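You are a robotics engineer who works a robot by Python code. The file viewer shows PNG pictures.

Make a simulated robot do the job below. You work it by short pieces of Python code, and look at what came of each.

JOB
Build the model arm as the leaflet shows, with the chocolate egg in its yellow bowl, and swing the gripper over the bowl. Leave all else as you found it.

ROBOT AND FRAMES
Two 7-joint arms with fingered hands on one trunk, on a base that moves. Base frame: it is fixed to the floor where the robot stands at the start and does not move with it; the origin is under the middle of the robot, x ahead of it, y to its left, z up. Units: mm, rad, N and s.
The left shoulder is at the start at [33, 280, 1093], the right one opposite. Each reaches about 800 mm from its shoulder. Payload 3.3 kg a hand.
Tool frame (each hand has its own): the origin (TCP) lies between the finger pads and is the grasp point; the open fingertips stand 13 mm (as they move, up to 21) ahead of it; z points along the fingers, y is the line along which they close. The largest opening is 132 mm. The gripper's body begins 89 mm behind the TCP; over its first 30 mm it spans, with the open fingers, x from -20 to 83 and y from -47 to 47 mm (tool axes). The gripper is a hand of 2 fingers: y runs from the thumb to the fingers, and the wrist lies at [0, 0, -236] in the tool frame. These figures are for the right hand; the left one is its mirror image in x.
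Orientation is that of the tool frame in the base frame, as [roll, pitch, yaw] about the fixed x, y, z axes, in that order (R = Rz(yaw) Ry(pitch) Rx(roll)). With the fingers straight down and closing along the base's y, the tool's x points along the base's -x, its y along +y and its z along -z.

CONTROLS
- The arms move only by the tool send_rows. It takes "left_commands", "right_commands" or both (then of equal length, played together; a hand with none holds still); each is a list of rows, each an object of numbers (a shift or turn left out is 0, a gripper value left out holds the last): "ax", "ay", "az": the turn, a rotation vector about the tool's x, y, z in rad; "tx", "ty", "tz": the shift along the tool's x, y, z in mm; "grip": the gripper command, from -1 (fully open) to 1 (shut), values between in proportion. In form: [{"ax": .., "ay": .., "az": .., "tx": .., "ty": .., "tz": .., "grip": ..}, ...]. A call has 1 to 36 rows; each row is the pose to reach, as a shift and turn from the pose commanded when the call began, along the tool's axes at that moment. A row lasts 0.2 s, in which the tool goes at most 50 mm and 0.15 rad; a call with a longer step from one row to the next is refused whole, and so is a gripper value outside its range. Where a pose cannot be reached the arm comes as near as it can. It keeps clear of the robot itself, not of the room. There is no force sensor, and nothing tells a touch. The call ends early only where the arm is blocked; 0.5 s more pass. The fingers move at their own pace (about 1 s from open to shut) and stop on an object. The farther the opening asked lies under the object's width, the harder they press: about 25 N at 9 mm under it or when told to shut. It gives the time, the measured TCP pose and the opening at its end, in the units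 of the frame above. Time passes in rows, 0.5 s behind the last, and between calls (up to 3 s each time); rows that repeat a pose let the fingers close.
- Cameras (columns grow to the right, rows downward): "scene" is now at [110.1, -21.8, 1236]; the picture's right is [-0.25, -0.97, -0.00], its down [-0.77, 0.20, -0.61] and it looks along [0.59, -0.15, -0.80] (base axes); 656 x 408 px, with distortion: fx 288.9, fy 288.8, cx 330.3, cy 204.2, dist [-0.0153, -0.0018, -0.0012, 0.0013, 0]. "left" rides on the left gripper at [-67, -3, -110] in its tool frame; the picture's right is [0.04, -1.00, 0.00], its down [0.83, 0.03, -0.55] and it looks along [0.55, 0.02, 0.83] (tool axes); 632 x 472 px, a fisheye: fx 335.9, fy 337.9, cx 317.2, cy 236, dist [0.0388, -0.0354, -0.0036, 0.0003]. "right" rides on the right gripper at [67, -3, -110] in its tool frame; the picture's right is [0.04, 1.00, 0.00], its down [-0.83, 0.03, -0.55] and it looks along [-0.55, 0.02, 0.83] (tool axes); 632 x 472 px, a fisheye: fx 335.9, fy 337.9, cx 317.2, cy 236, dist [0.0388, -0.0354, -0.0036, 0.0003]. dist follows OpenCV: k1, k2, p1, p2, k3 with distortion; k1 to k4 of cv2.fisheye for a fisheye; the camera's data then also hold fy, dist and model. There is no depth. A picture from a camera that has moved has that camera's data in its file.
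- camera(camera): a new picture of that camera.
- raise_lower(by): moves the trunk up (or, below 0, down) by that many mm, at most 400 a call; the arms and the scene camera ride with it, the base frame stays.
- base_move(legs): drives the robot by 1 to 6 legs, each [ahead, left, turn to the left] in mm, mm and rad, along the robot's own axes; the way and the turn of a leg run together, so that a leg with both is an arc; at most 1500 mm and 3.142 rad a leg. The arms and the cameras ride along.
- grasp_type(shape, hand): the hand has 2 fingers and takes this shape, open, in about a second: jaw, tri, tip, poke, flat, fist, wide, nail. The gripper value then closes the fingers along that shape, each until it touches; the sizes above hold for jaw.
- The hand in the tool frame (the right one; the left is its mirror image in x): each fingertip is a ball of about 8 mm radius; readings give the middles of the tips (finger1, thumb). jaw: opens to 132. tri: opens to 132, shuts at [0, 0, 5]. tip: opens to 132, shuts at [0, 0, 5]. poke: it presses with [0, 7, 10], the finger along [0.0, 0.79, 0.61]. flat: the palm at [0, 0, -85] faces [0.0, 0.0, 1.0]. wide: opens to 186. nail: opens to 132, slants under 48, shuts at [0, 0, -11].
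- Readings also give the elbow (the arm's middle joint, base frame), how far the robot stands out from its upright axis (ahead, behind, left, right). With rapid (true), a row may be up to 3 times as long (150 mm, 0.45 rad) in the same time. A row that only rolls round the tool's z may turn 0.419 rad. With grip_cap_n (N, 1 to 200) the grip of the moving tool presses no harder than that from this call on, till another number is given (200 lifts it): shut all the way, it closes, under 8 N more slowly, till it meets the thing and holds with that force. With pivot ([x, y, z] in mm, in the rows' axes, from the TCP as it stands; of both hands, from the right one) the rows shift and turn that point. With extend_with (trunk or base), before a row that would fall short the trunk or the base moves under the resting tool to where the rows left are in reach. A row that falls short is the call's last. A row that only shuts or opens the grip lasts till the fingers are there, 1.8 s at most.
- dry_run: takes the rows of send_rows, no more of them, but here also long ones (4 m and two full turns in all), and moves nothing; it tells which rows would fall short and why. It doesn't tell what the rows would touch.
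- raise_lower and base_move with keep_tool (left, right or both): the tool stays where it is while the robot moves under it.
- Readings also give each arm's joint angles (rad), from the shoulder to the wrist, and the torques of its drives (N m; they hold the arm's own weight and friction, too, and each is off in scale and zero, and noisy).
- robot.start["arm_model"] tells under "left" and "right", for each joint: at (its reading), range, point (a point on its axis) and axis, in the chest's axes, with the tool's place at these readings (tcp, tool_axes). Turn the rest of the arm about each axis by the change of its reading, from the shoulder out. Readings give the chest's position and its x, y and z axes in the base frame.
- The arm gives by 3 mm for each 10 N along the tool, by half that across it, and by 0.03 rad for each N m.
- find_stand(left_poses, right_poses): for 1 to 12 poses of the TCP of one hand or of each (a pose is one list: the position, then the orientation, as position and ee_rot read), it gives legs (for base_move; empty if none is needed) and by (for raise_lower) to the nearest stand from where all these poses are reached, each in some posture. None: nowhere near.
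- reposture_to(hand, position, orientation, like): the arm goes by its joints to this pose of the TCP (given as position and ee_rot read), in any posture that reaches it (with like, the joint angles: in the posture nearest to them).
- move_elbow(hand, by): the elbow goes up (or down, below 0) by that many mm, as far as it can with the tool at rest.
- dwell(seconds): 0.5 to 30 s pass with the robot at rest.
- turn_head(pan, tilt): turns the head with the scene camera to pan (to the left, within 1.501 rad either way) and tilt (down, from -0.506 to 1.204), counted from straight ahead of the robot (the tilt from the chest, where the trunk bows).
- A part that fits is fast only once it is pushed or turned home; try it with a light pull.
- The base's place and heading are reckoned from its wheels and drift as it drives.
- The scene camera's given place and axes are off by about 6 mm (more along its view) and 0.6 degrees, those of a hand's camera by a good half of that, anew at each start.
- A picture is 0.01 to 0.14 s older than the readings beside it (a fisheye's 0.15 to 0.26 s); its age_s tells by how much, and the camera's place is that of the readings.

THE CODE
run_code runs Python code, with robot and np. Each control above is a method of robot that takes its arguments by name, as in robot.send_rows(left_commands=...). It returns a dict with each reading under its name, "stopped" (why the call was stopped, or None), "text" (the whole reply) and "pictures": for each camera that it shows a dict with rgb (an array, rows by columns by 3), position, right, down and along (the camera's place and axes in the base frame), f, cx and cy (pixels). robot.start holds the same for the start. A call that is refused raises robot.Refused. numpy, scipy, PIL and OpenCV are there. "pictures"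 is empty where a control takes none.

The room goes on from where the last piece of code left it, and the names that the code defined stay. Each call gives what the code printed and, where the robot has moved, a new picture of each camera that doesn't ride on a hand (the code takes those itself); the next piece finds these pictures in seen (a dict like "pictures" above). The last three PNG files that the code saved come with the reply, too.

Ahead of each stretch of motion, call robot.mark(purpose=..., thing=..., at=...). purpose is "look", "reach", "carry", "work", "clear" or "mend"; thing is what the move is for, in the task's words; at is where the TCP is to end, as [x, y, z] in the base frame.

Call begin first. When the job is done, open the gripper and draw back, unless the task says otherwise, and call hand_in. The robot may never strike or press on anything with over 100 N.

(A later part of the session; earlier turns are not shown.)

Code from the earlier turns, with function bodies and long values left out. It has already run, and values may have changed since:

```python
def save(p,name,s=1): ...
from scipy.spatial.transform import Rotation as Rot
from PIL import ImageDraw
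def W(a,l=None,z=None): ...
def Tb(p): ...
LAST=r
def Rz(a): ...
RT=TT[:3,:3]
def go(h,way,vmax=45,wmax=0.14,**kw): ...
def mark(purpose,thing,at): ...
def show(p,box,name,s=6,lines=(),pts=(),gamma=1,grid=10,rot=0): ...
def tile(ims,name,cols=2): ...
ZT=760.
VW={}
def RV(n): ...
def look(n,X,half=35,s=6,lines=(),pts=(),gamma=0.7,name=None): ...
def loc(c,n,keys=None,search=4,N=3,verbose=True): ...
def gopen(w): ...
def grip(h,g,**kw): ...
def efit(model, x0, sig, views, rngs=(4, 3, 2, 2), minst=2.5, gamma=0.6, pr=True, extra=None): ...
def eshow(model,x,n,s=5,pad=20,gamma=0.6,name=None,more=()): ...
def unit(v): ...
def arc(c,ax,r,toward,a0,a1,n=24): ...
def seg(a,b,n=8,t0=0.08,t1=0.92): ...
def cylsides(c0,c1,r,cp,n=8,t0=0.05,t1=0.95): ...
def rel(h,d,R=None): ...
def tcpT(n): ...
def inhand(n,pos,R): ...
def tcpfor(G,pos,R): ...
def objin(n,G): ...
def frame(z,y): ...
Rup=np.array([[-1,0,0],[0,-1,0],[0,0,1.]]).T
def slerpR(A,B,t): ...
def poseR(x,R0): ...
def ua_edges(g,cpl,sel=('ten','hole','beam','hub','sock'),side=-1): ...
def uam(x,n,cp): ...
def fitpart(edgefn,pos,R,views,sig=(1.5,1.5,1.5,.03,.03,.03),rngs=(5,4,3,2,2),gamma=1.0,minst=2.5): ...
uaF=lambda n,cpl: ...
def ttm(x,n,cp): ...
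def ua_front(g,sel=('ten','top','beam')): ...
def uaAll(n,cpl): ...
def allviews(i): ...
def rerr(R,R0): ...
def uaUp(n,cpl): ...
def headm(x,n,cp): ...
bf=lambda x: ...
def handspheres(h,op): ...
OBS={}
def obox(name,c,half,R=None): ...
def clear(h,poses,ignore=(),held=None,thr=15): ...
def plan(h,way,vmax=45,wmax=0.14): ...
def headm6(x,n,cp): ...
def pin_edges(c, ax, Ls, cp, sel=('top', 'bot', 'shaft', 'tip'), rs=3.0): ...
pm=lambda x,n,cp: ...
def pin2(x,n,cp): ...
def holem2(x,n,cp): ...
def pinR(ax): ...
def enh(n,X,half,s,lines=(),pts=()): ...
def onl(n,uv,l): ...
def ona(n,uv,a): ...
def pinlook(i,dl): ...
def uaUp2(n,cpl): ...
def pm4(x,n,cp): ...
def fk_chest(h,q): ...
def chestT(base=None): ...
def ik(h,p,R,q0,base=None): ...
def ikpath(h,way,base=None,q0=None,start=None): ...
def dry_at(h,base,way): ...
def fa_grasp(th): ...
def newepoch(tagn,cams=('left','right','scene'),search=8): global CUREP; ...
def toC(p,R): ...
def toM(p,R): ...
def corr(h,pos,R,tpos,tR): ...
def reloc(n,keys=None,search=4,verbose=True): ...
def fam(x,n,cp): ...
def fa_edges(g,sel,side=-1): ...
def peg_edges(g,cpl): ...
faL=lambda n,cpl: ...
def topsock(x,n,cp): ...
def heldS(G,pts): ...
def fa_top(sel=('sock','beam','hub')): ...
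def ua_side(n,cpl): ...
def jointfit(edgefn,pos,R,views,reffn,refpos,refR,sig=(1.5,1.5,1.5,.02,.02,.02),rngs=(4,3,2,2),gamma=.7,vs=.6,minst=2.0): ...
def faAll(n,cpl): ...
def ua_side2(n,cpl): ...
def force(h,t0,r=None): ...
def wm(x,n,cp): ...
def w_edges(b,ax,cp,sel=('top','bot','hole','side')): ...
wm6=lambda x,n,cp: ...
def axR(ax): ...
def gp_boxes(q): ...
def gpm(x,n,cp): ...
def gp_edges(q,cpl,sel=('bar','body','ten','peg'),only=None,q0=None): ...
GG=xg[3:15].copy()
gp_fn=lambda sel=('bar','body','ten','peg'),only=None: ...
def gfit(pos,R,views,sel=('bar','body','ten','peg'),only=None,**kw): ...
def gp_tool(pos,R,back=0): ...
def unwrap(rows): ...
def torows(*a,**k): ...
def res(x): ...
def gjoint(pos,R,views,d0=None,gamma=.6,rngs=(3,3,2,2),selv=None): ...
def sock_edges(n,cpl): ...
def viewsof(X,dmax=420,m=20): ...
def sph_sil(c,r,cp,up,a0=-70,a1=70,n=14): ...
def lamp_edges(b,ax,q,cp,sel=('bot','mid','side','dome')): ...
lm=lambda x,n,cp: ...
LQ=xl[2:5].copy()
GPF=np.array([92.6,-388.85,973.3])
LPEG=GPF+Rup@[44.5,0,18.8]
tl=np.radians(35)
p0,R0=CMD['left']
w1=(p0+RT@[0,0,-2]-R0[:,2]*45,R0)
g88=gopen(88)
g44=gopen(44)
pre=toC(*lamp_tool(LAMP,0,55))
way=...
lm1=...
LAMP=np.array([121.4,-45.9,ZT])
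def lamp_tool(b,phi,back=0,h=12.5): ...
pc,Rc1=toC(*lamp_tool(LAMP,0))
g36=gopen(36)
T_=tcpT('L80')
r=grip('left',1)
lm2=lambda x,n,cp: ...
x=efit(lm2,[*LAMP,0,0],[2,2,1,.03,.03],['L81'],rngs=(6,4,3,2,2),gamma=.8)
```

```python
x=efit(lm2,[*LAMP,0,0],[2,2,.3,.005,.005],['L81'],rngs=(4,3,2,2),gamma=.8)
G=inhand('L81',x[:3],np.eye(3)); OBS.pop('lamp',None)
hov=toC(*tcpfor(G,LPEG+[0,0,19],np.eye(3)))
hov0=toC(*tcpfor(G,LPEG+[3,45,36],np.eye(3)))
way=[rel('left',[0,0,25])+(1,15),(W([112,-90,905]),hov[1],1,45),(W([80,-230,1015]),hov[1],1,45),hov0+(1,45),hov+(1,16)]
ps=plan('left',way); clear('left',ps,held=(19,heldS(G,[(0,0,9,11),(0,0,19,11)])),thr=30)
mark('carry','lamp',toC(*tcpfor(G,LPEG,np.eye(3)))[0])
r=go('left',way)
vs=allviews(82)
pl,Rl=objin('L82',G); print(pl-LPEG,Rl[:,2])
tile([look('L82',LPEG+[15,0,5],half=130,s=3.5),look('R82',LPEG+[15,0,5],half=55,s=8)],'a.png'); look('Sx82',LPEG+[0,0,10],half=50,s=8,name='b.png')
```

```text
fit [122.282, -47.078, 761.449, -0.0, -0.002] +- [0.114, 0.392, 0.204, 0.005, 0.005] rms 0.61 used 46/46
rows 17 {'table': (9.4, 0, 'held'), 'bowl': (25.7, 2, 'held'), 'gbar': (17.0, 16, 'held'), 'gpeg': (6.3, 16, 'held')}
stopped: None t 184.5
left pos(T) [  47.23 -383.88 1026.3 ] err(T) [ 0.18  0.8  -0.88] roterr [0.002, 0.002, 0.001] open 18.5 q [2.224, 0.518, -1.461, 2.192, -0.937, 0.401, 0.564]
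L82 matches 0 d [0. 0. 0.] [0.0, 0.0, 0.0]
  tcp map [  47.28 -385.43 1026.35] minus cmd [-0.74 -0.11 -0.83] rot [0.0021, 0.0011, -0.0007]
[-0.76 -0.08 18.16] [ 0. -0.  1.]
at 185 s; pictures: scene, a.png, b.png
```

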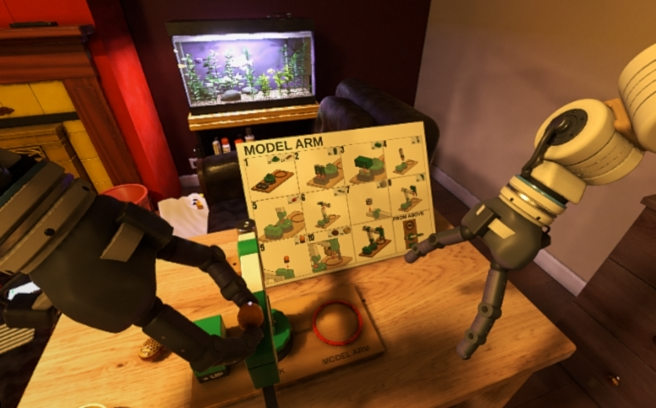

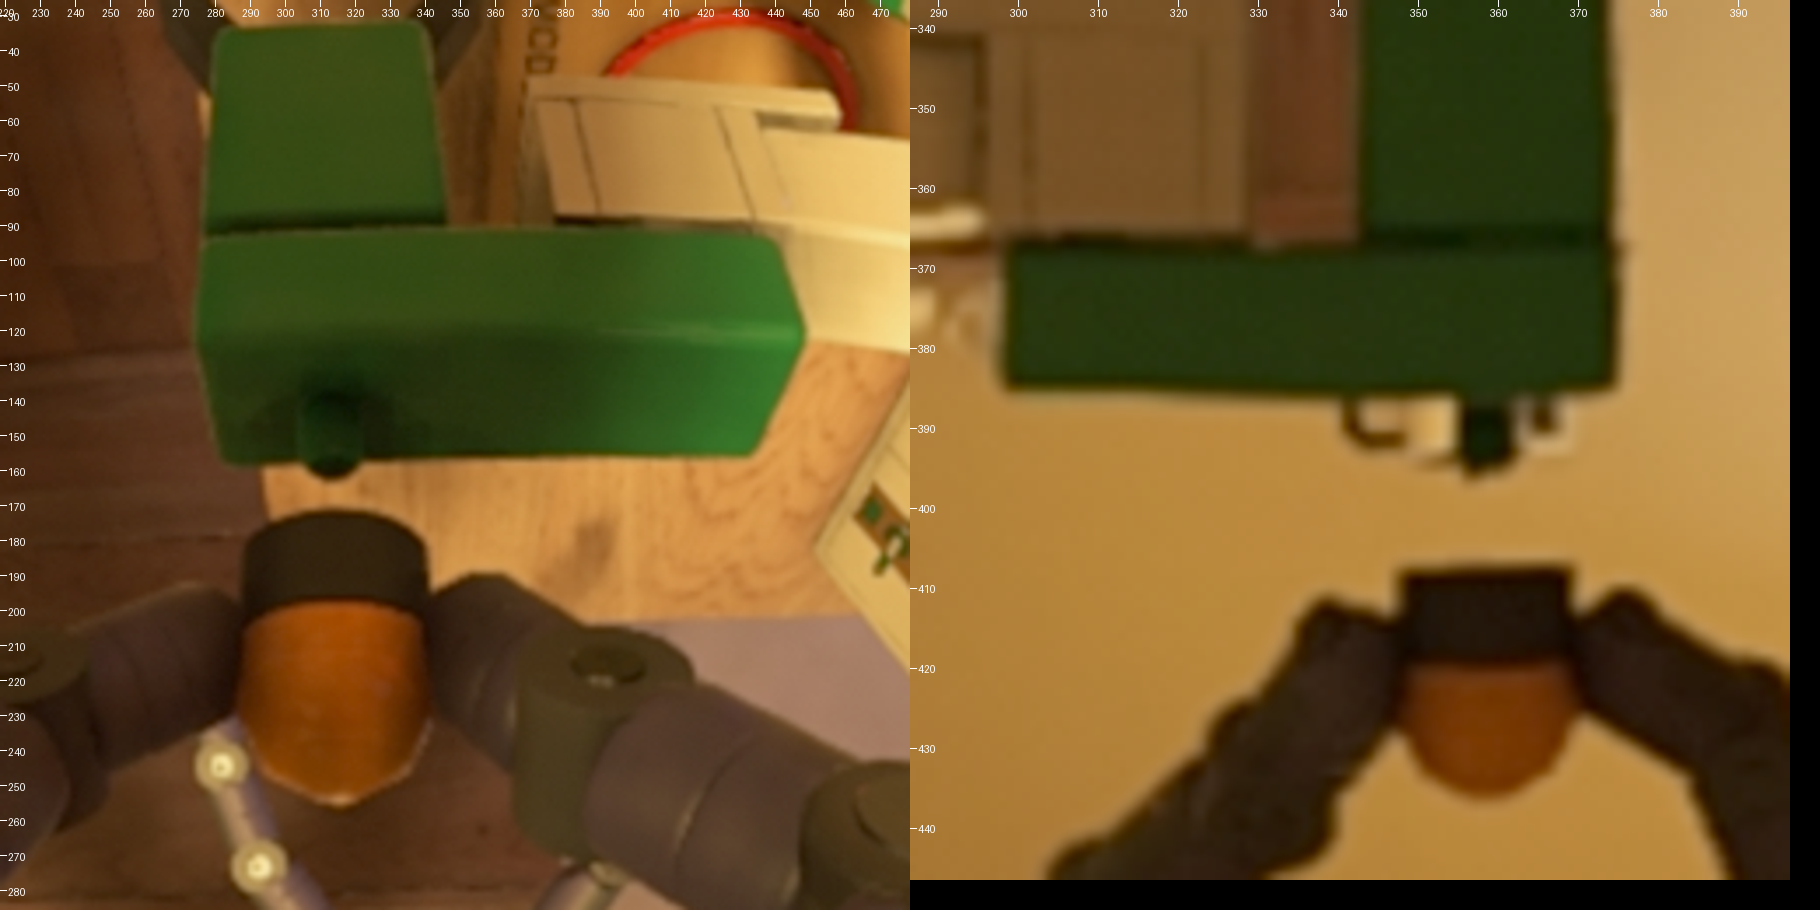

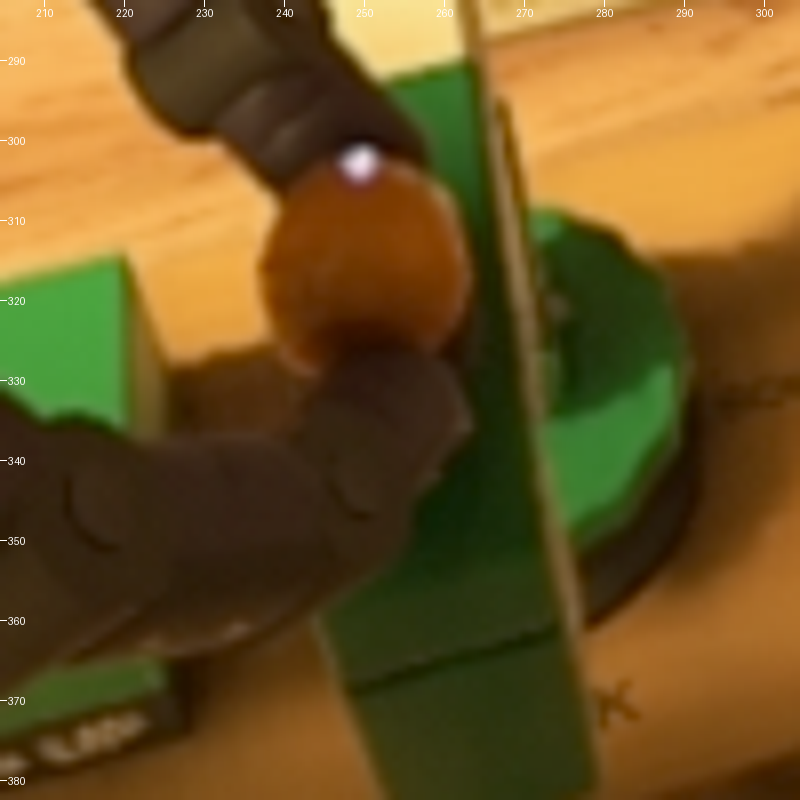

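```python
GG[10]=9.5
def ljoint(pos,views,d0=None,gamma=.6,rngs=(5,4,3,2,2),peg=True):
    cpl={n:(Tb(RV(n)['position'])-GPF)@Rup for n in views}
    def m(x,n,cp):
        i=views.index(n);d=x[5+6*i:8+6*i];Rd=Rot.from_rotvec(x[8+6*i:11+6*i]).as_matrix();ax=unit([x[3],x[4],1])
        if n[0]=='L':
            E=lamp_edges(x[:3],ax,LQ,cp,('bot','mid','dome'))+cylsides(x[:3],x[:3]+ax*11,LQ[0],cp,4,.1,.5)
            F=gp_edges(GG,cpl[n],('bar','body')+(('peg',) if peg else ()),lambda nm,k,s:not(nm=='bar' and k==0 and s[2]>0),GG)+[seg([-10,13.4,18.5],[25,13.4,18.5],8)]
            if peg: F+=[arc([GG[9],0,GG[2]+GG[10]],[0,0,1],GG[11]-.9,[0,1,0],-50,50,5)]
        elif n[0]=='R':
            E=lamp_edges(x[:3],ax,LQ,cp,('bot','mid','dome'))+cylsides(x[:3],x[:3]+ax*11,LQ[0],cp,4,.1,.4)
            F=gp_edges(GG,cpl[n],('bar','body')+(('peg',) if peg else ()),None,GG)
        else:
            c=x[:3]+ax*LQ[2]; E=[sph_sil(c,LQ[0],cp,[0,1,0],-35,35,6),sph_sil(c,LQ[0],cp,[0,-1,0],-35,35,6)]
            F=[seg([-10,13.6,17],[10,13.6,17],5),seg([20,13.65,1],[58,13.65,1],8),seg([60.3,-13.2,-3],[60.3,-13.2,-44],8),seg([60.3,13.2,-3],[60.3,13.2,-44],8)][1:]
        E=E+[GPF+e@Rup.T for e in F]
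        return [LPEG+d+(e-LPEG)@Rd.T for e in E]
    x0=[*pos,0,0];sg=[2,2,2,.01,.01]
    for n in views:
        x0+=list((d0 or {}).get(n[0],[0]*6)); sg+={'L':[2,2,2,.01,.01,.01],'R':[1,1,1,.004,.004,.004],'S':[1,1,1,.003,.003,.003]}[n[0]]
    x=efit(m,x0,sg,views,rngs=rngs,gamma=gamma,minst=2.0,pr=False)
    print('lamp-peg',(x[:3]-LPEG).round(2),'tilt',x[3:5].round(3),'d',{n[0]:x[5+6*i:8+6*i].round(1).tolist() for i,n in enumerate(views)})
    return x[:3].copy(),(m,x),{n[0]:x[5+6*i:11+6*i] for i,n in enumerate(views)}
pl2,mx,D1=ljoint(LPEG+[0,0,21],vs,{'L':[0.7,0.7,-2.2,0,0,0],'S':[0,-1,0,0,0,0]})
tile([eshow(*mx,'L82',s=4,pad=10),eshow(*mx,'R82',s=7,pad=10),eshow(*mx,'Sx82',s=7,pad=10)],'a.png',cols=2)
```

```text
lamp-peg [-0.82 -0.47 21.59] tilt [-0.01 -0.01] d {'L': [0.5, 1.8, -2.2], 'R': [-0.1, 2.1, -0.9], 'S': [0.2, -0.2, -0.1]}
at 185 s; pictures: a.png
```

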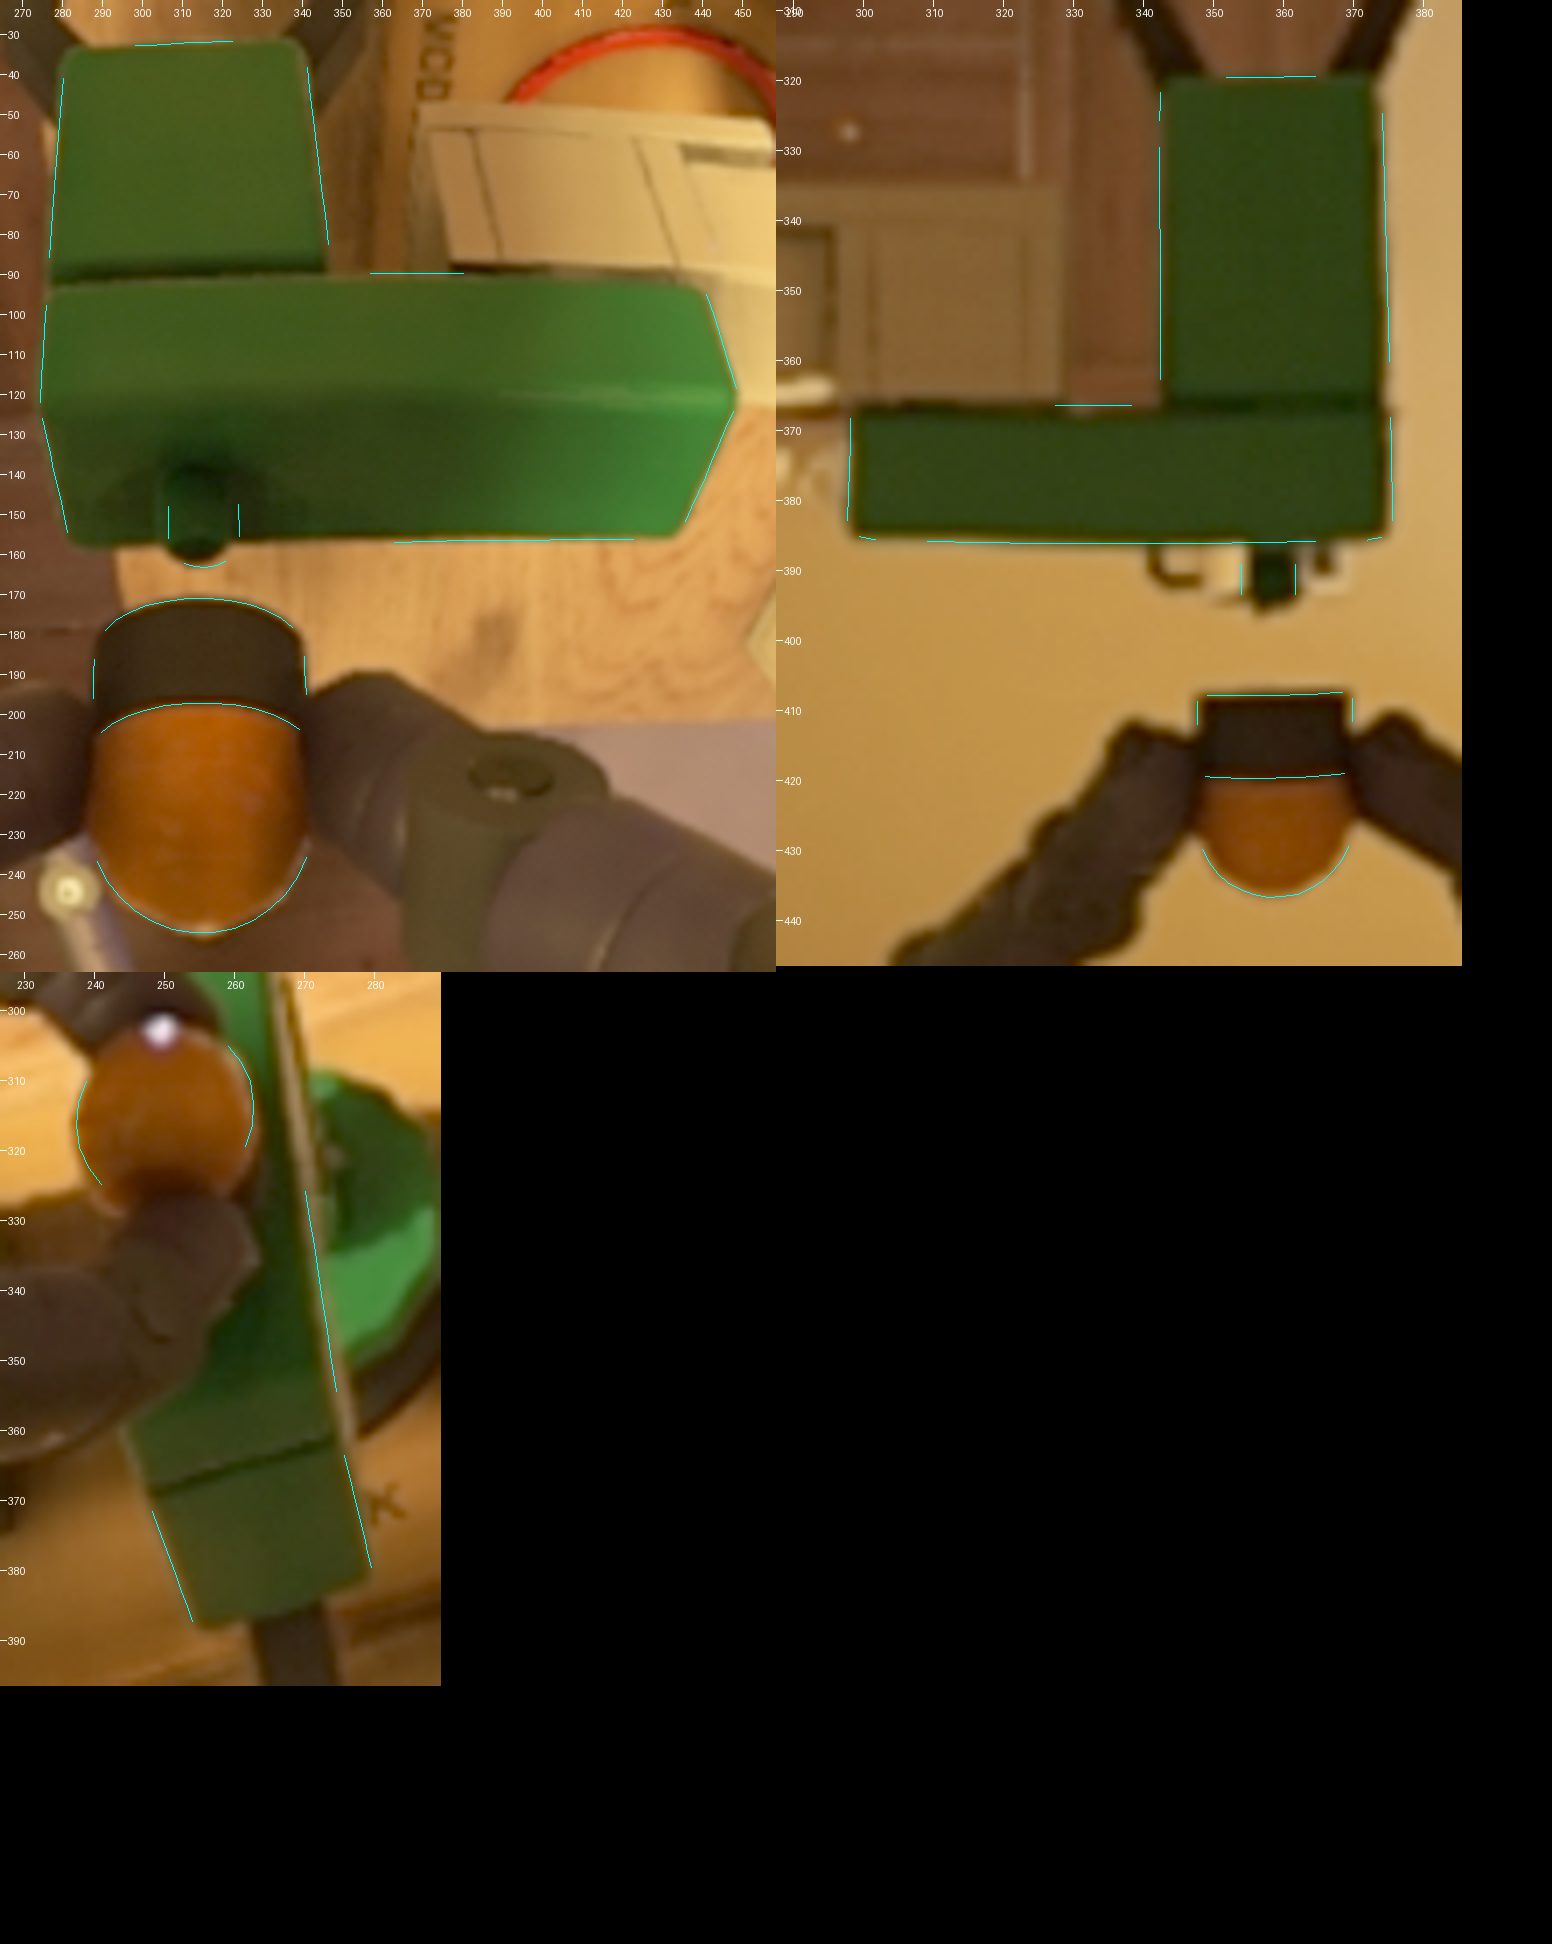

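```python
GG[9]=45.1; LPEG=GPF+Rup@[45.1,0,18.8]
tq0=np.array(LAST['left_joint torques'])
r=go('left',[rel('left',[0.1,0.4,-9])+(1,6),rel('left',[0.1,0.4,-17])+(1,3)])
force('left',tq0)
vs=allviews(83)
pl2,mx,D1=ljoint(LPEG+[0,0,4.6],vs,D1,peg=False)
tile([eshow(*mx,'L83',s=4,pad=10),eshow(*mx,'R83',s=7,pad=10)],'a.png',cols=2)
```

```text
stopped: None t 185.8
left pos(T) [  46.89 -384.   1009.  ] err(T) [-0.26  0.28 -1.18] roterr [0.002, 0.002, 0.001] open 18.5 q [2.187, 0.52, -1.478, 2.225, -0.93, 0.349, 0.559]
force applied (a,l,z) [-0.4 -1.1 -0.1]
L83 matches 17 d [ 0.27 -0.13 -0.96] [0.0008, 0.0007, 0.0001]
  tcp map [  48.31 -385.59 1010.8 ] minus cmd [ 0.2  -0.67  0.62] rot [0.002, 0.0009, -0.0002]
lamp-peg [-0.17  0.89  6.  ] tilt [-0. -0.] d {'L': [1.5, 0.0, -2.4], 'R': [-0.0, 3.2, -0.5], 'S': [0.4, 0.4, -0.4]}
at 186 s; pictures: scene, a.png
```

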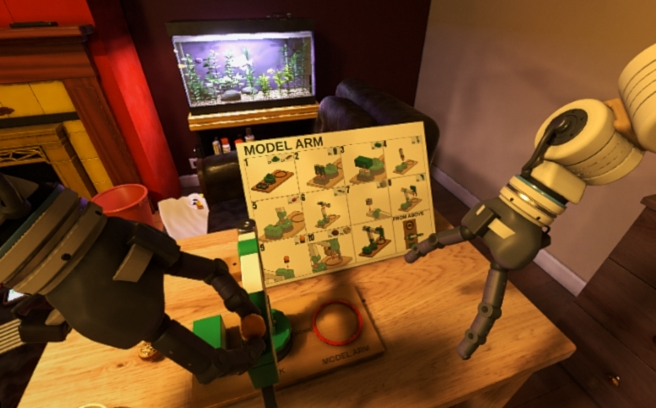

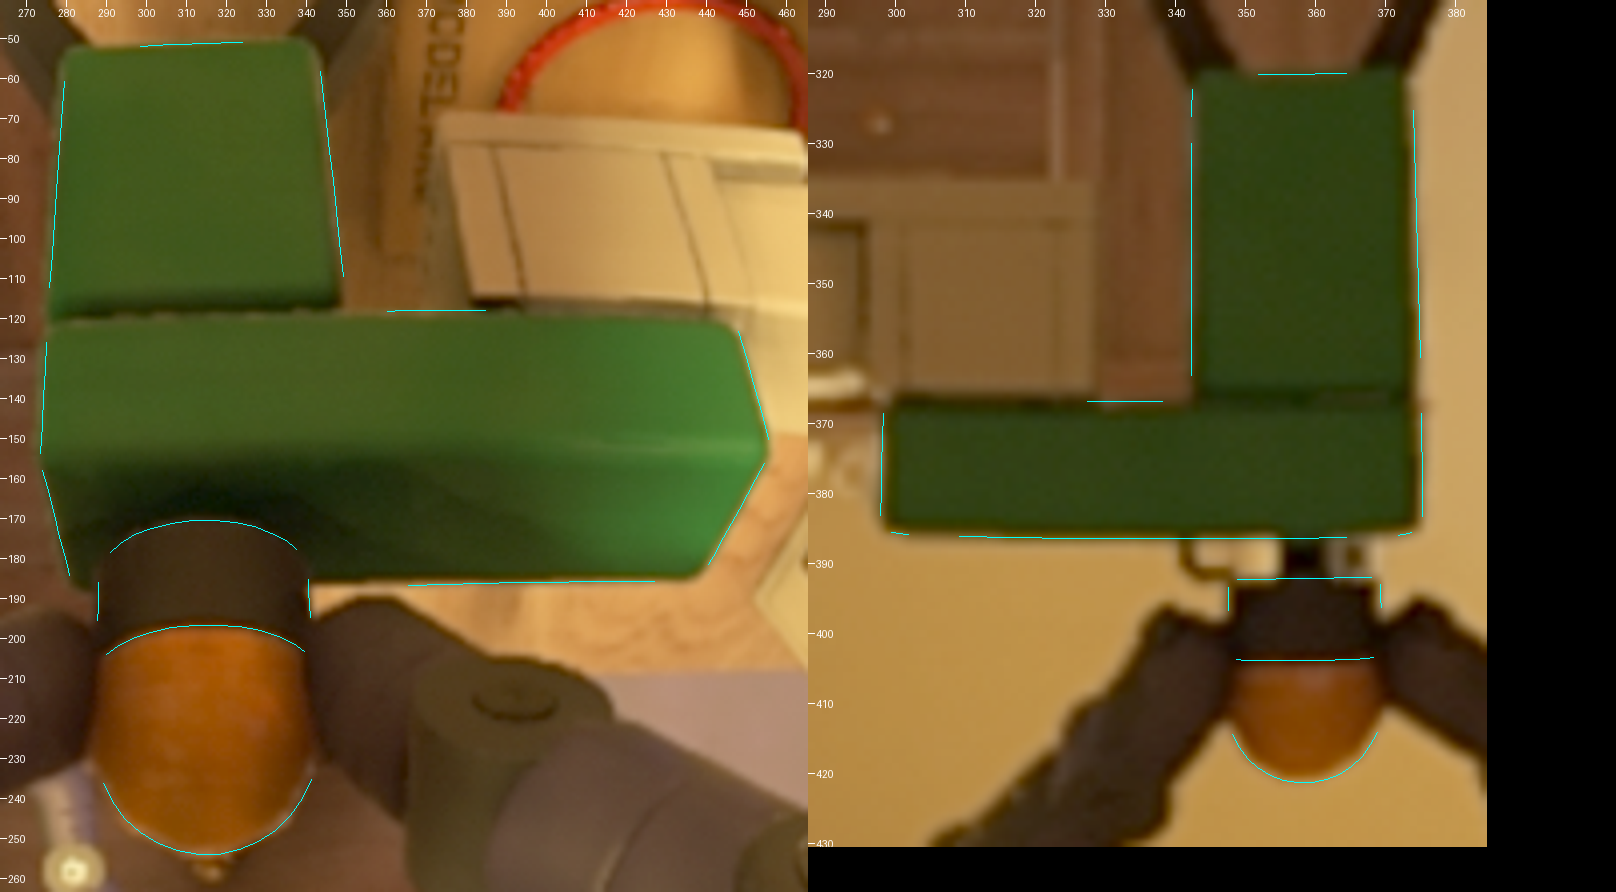

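```python
mark('work','lamp',rel('left',[0,-0.6,-10.5])[0])
r=go('left',[rel('left',[0,-0.6,-10.5])+(1,3)])
force('left',tq0)
vs=allviews(84)
pl2,mx,D1=ljoint(LPEG+[0,0,0],vs,D1,peg=False)
tile([eshow(*mx,'L84',s=4,pad=10),eshow(*mx,'R84',s=7,pad=10)],'a.png',cols=2)
```

```text
stopped: None t 186.9
left pos(T) [  47.38 -384.12 1004.7 ] err(T) [0.23 0.76 5.02] roterr [-0.007, -0.002, 0.003] open 19.1 q [2.18, 0.525, -1.508, 2.241, -0.904, 0.318, 0.552]
force applied (a,l,z) [  2.1   0.6 -13.5]
L84 matches 17 d [ 0.31  0.3  -0.99] [-0.0, 0.0009, 0.0005]
  tcp map [  47.46 -385.27 1004.74] minus cmd [-0.65  0.25  5.05] rot [-0.006, -0.0027, -0.0004]
lamp-peg [-0.23  0.54  0.7 ] tilt [-0.  0.] d {'L': [0.6, 0.5, -2.3], 'R': [-0.3, 3.8, -1.0], 'S': [1.0, 0.7, -0.2]}
at 187 s; pictures: scene, a.png
```

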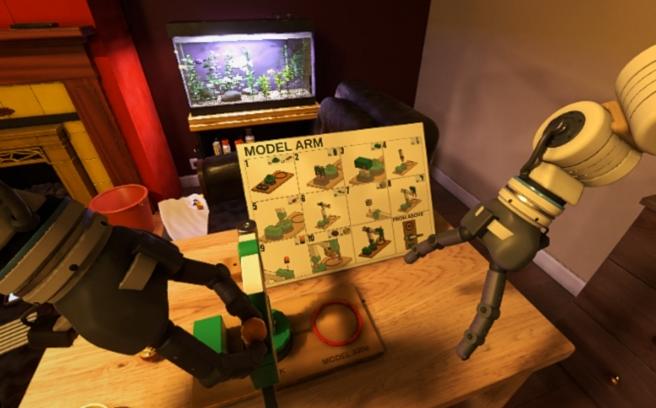

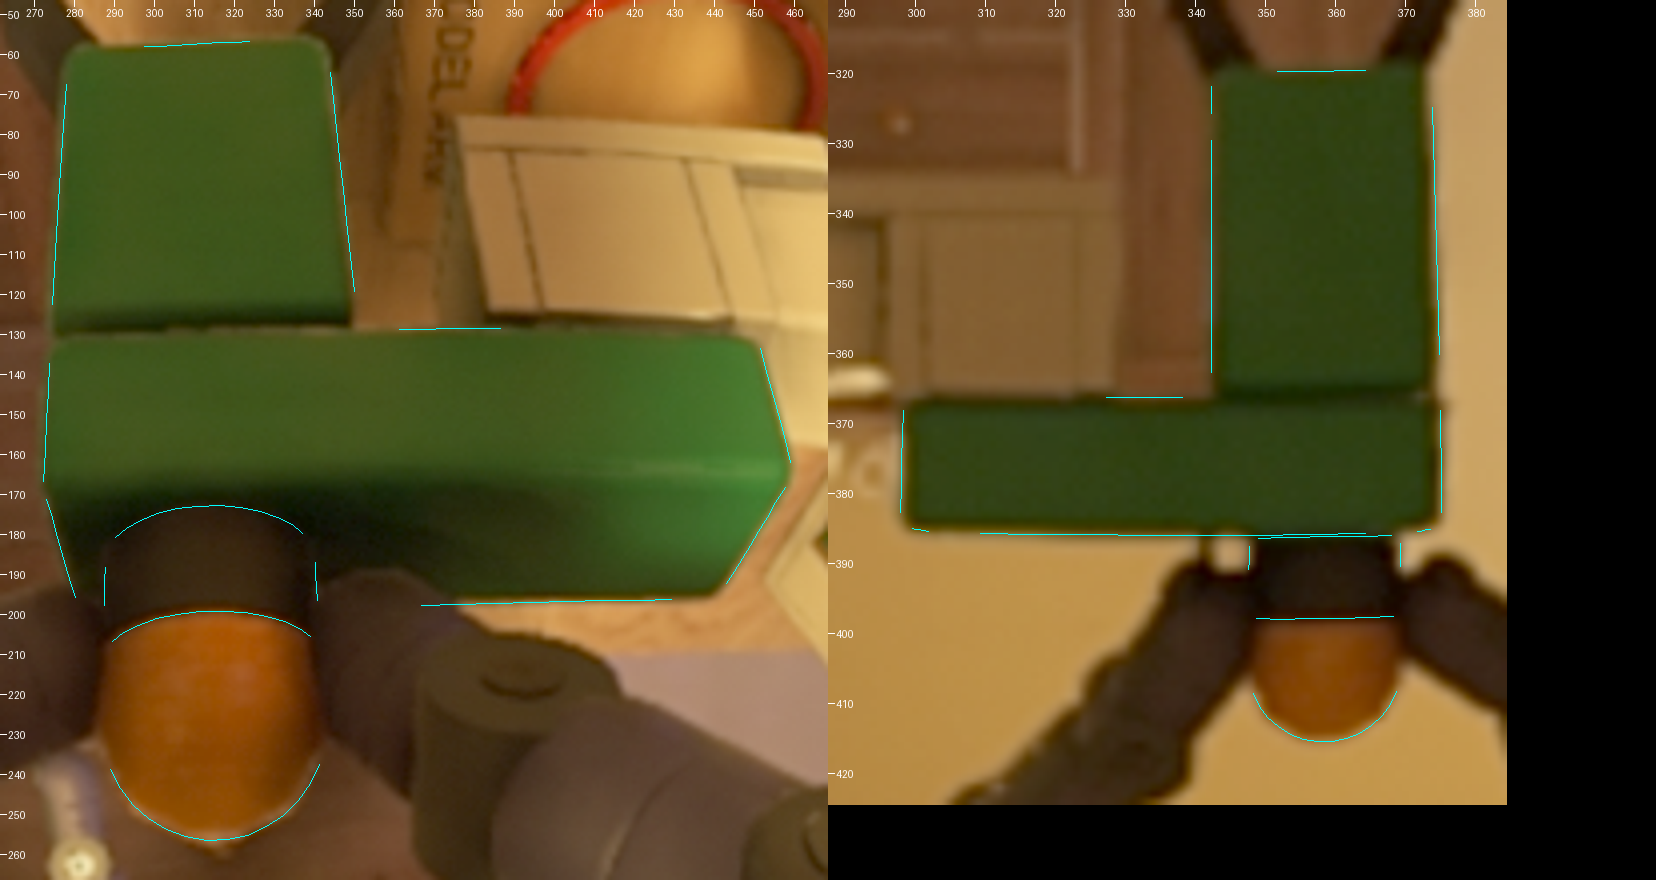

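```python
r=go('left',[rel('left',[0,0.2,8.5])+(1,4)])
force('left',tq0)
vs=allviews(85)
pl2,mx,D1=ljoint(LPEG+[0,0,0.7],vs,{k:v*0.5 for k,v in D1.items()},peg=False)
tile([eshow(*mx,'L85',s=4,pad=10),eshow(*mx,'R85',s=7,pad=10)],'a.png',cols=2)
```

```text
stopped: None t 187.7
left pos(T) [  47.07 -383.22 1005.9 ] err(T) [-0.07  1.46 -2.28] roterr [0.004, 0.002, 0.002] open 18.8 q [2.187, 0.522, -1.501, 2.234, -0.913, 0.333, 0.559]
force applied (a,l,z) [-0.9  0.4  2.3]
L85 matches 22 d [0.57 0.39 0.04] [-0.0009, 0.0012, 0.0004]
  tcp map [  47.95 -384.86 1006.4 ] minus cmd [-0.16  0.46 -1.78] rot [0.0004, -0.0007, 0.0013]
lamp-peg [-0.22  0.73  0.83] tilt [-0.  0.] d {'L': [0.9, 0.9, -0.9], 'R': [-0.0, 3.0, -0.6], 'S': [1.3, 1.0, 0.1]}
at 188 s; pictures: scene, a.png
```

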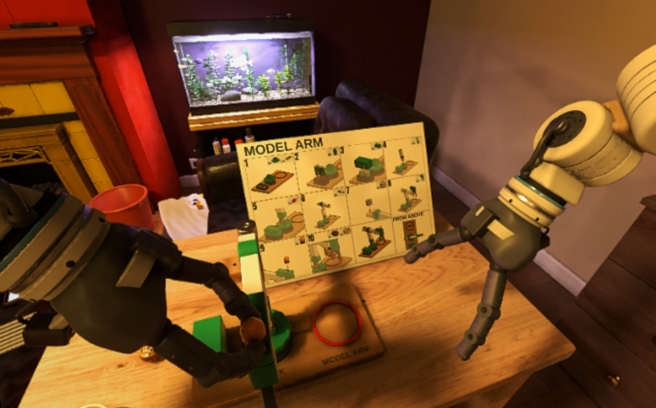

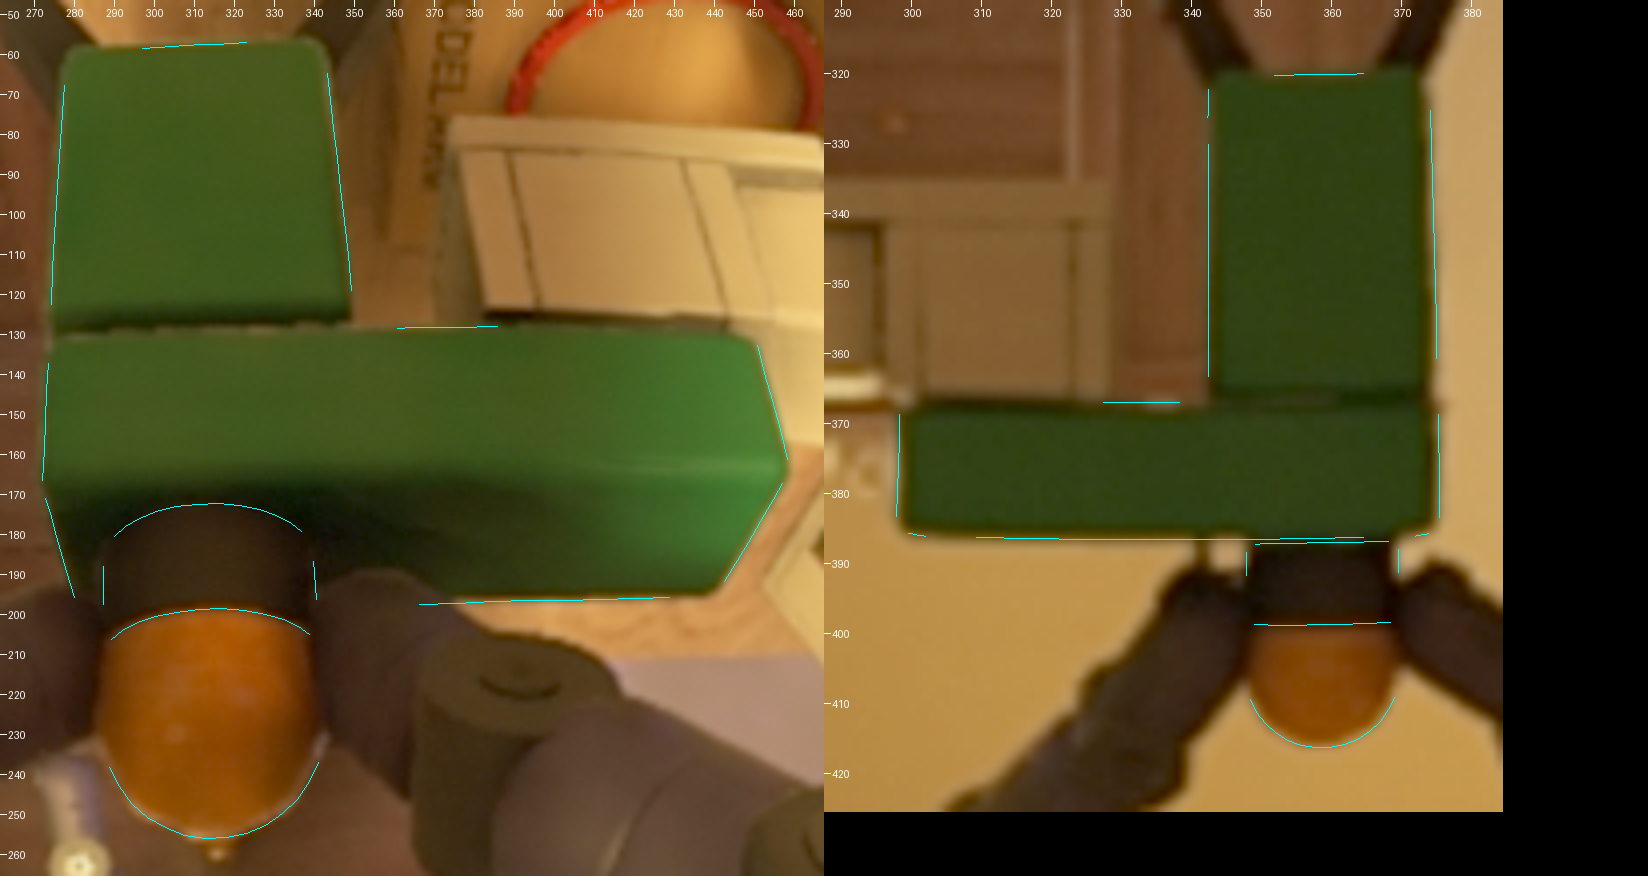

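```python
r=go('left',[rel('left',[0,0,1.7])+(1,4)])
force('left',tq0)
vs=allviews(86)
pl2,mx,D1=ljoint(LPEG+[0,0,0.7],vs,{k:v*0.5 for k,v in D1.items()},peg=False)
BOWL=np.array([102,-127,780.]);vl=viewsof(BOWL,380,45);print(vl)
ims=[]
for d,n in vl[:12]:
    im=look(n,BOWL,half=90,s=2.5); ImageDraw.Draw(im).text((150,430),n,fill=(0,255,255)); ims.append(im)
tile(ims,'a.png',cols=4)
```

```text
stopped: None t 188.2
left pos(T) [  45.75 -384.04 1009.  ] err(T) [-1.4   0.64 -0.88] roterr [0.002, 0.001, 0.0] open 18.8 q [2.194, 0.522, -1.496, 2.234, -0.915, 0.34, 0.56]
force applied (a,l,z) [-0.3  0.1  0.3]
L86 matches 22 d [ 0.66 -0.19  0.02] [-0.0001, 0.0017, 0.0004]
  tcp map [  47.52 -384.41 1008.15] minus cmd [-0.59  0.9  -1.73] rot [0.0015, -0.0012, 0.0023]
lamp-peg [-0.27 -0.63  0.57] tilt [ 0. -0.] d {'L': [0.7, 1.0, -0.5], 'R': [0.1, 3.1, -0.0], 'S': [1.2, 0.9, 0.1]}
[(168, 'L6'), (169, 'L5'), (176, 'L22'), (209, 'L80'), (209, 'L81'), (215, 'L21'), (252, 'L79'), (259, 'L10'), (259, 'L11'), (260, 'L9'), (267, 'L4'), (268, 'L26'), (269, 'L27'), (270, 'L25'), (273, 'L24'), (273, 'L8'), (274, 'L16'), (275, 'L17'), (281, 'L7'), (285, 'L13'), (286, 'L15'), (286, 'L19'), (286, 'L20'), (290, 'L18'), (290, 'L23'), (295, 'L14'), (309, 'L73'), (311, 'L12'), (311, 'Rr')]
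at 188 s; pictures: scene, a.png
```

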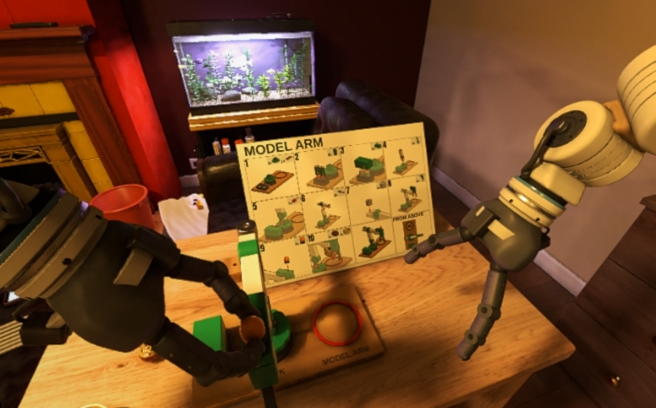

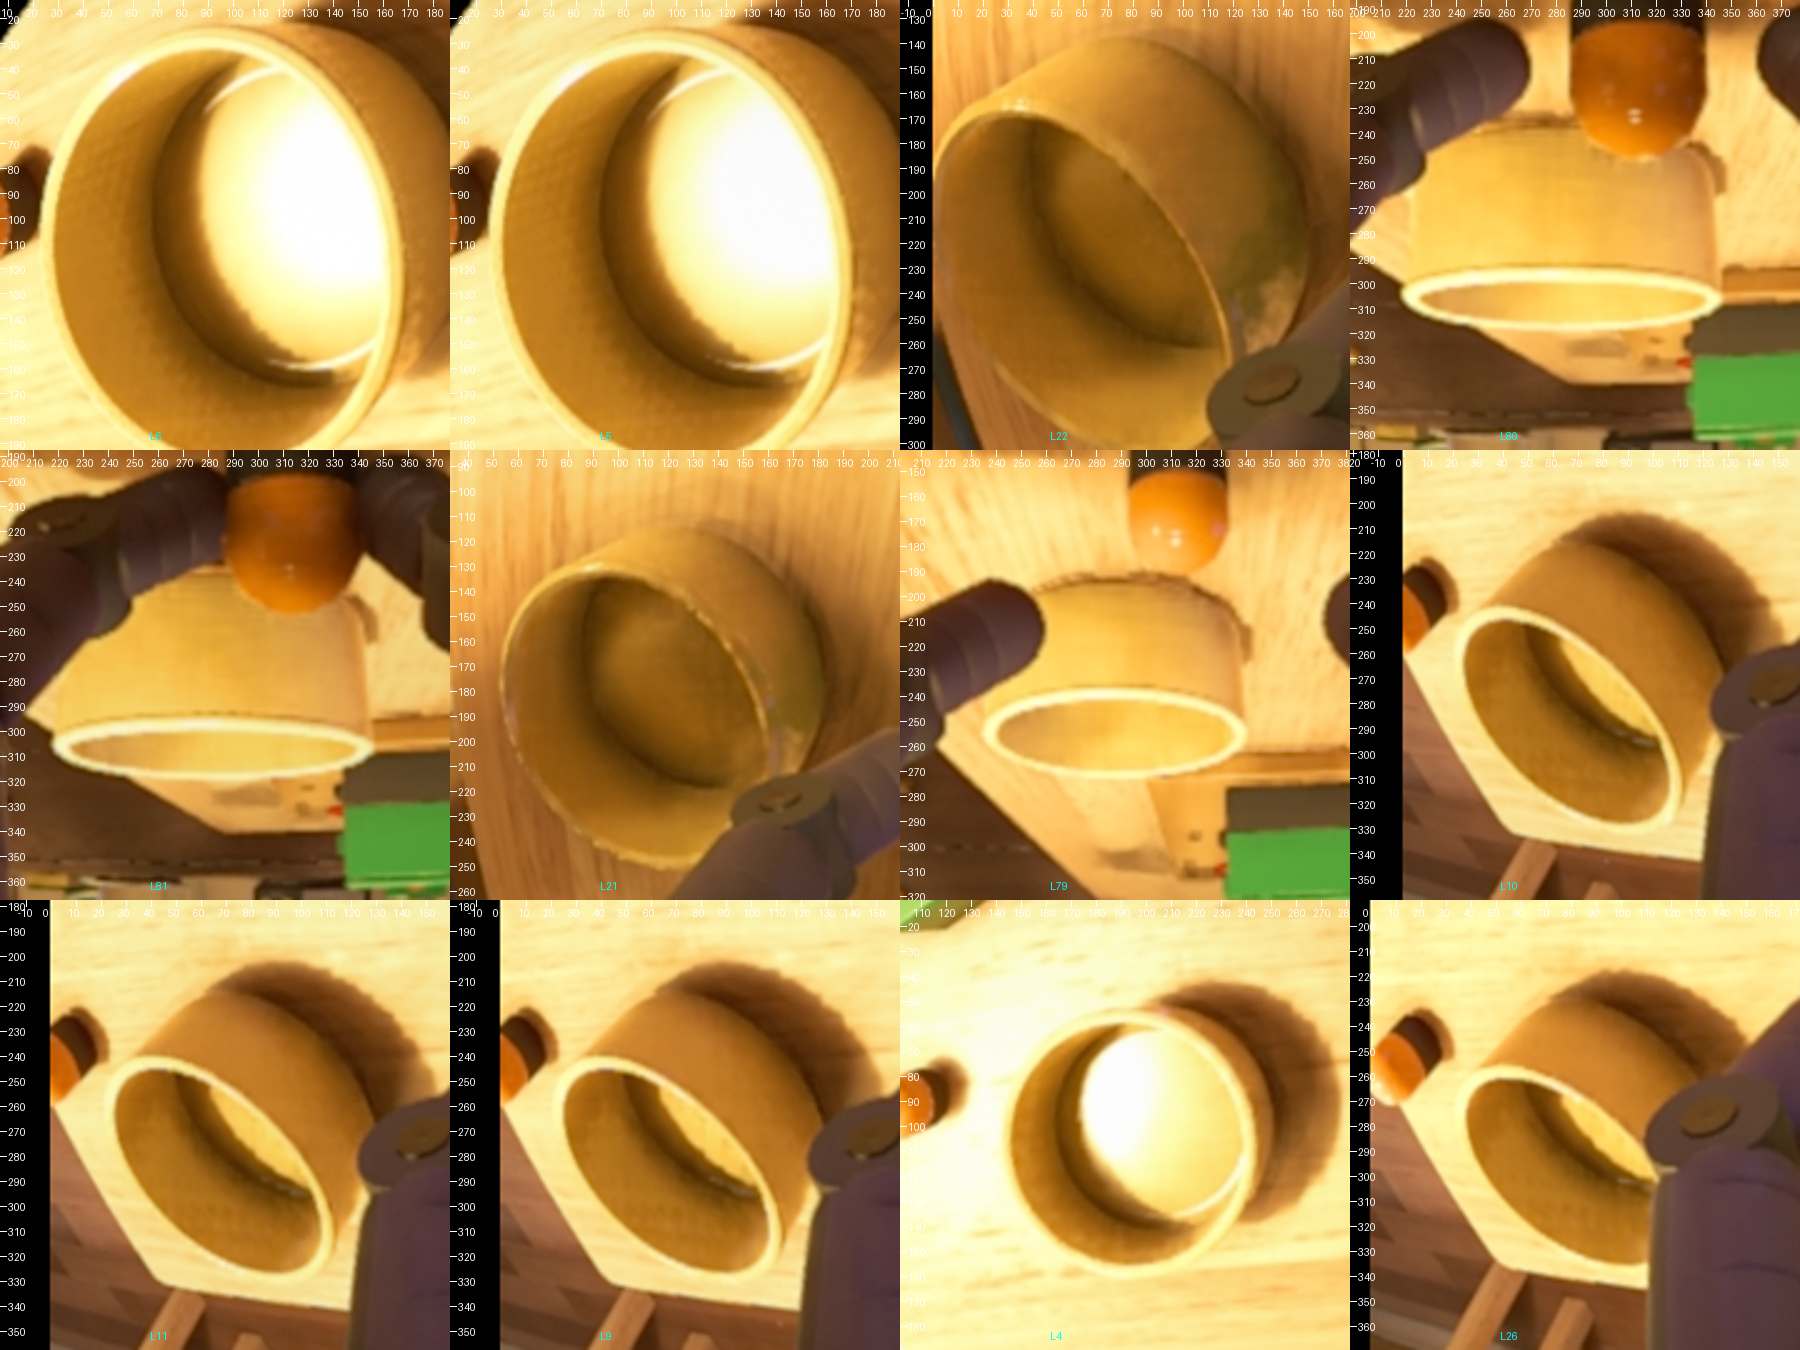

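```python
ims=[show(RV(n),(265,90,465,290),None,4,gamma=.6) for n in('L85','L86')]+[show(RV(n),(285,330,385,430),None,8,gamma=.6) for n in('R85','R86')]
tile(ims,'a.png')
```

```text
at 188 s; pictures: a.png
```

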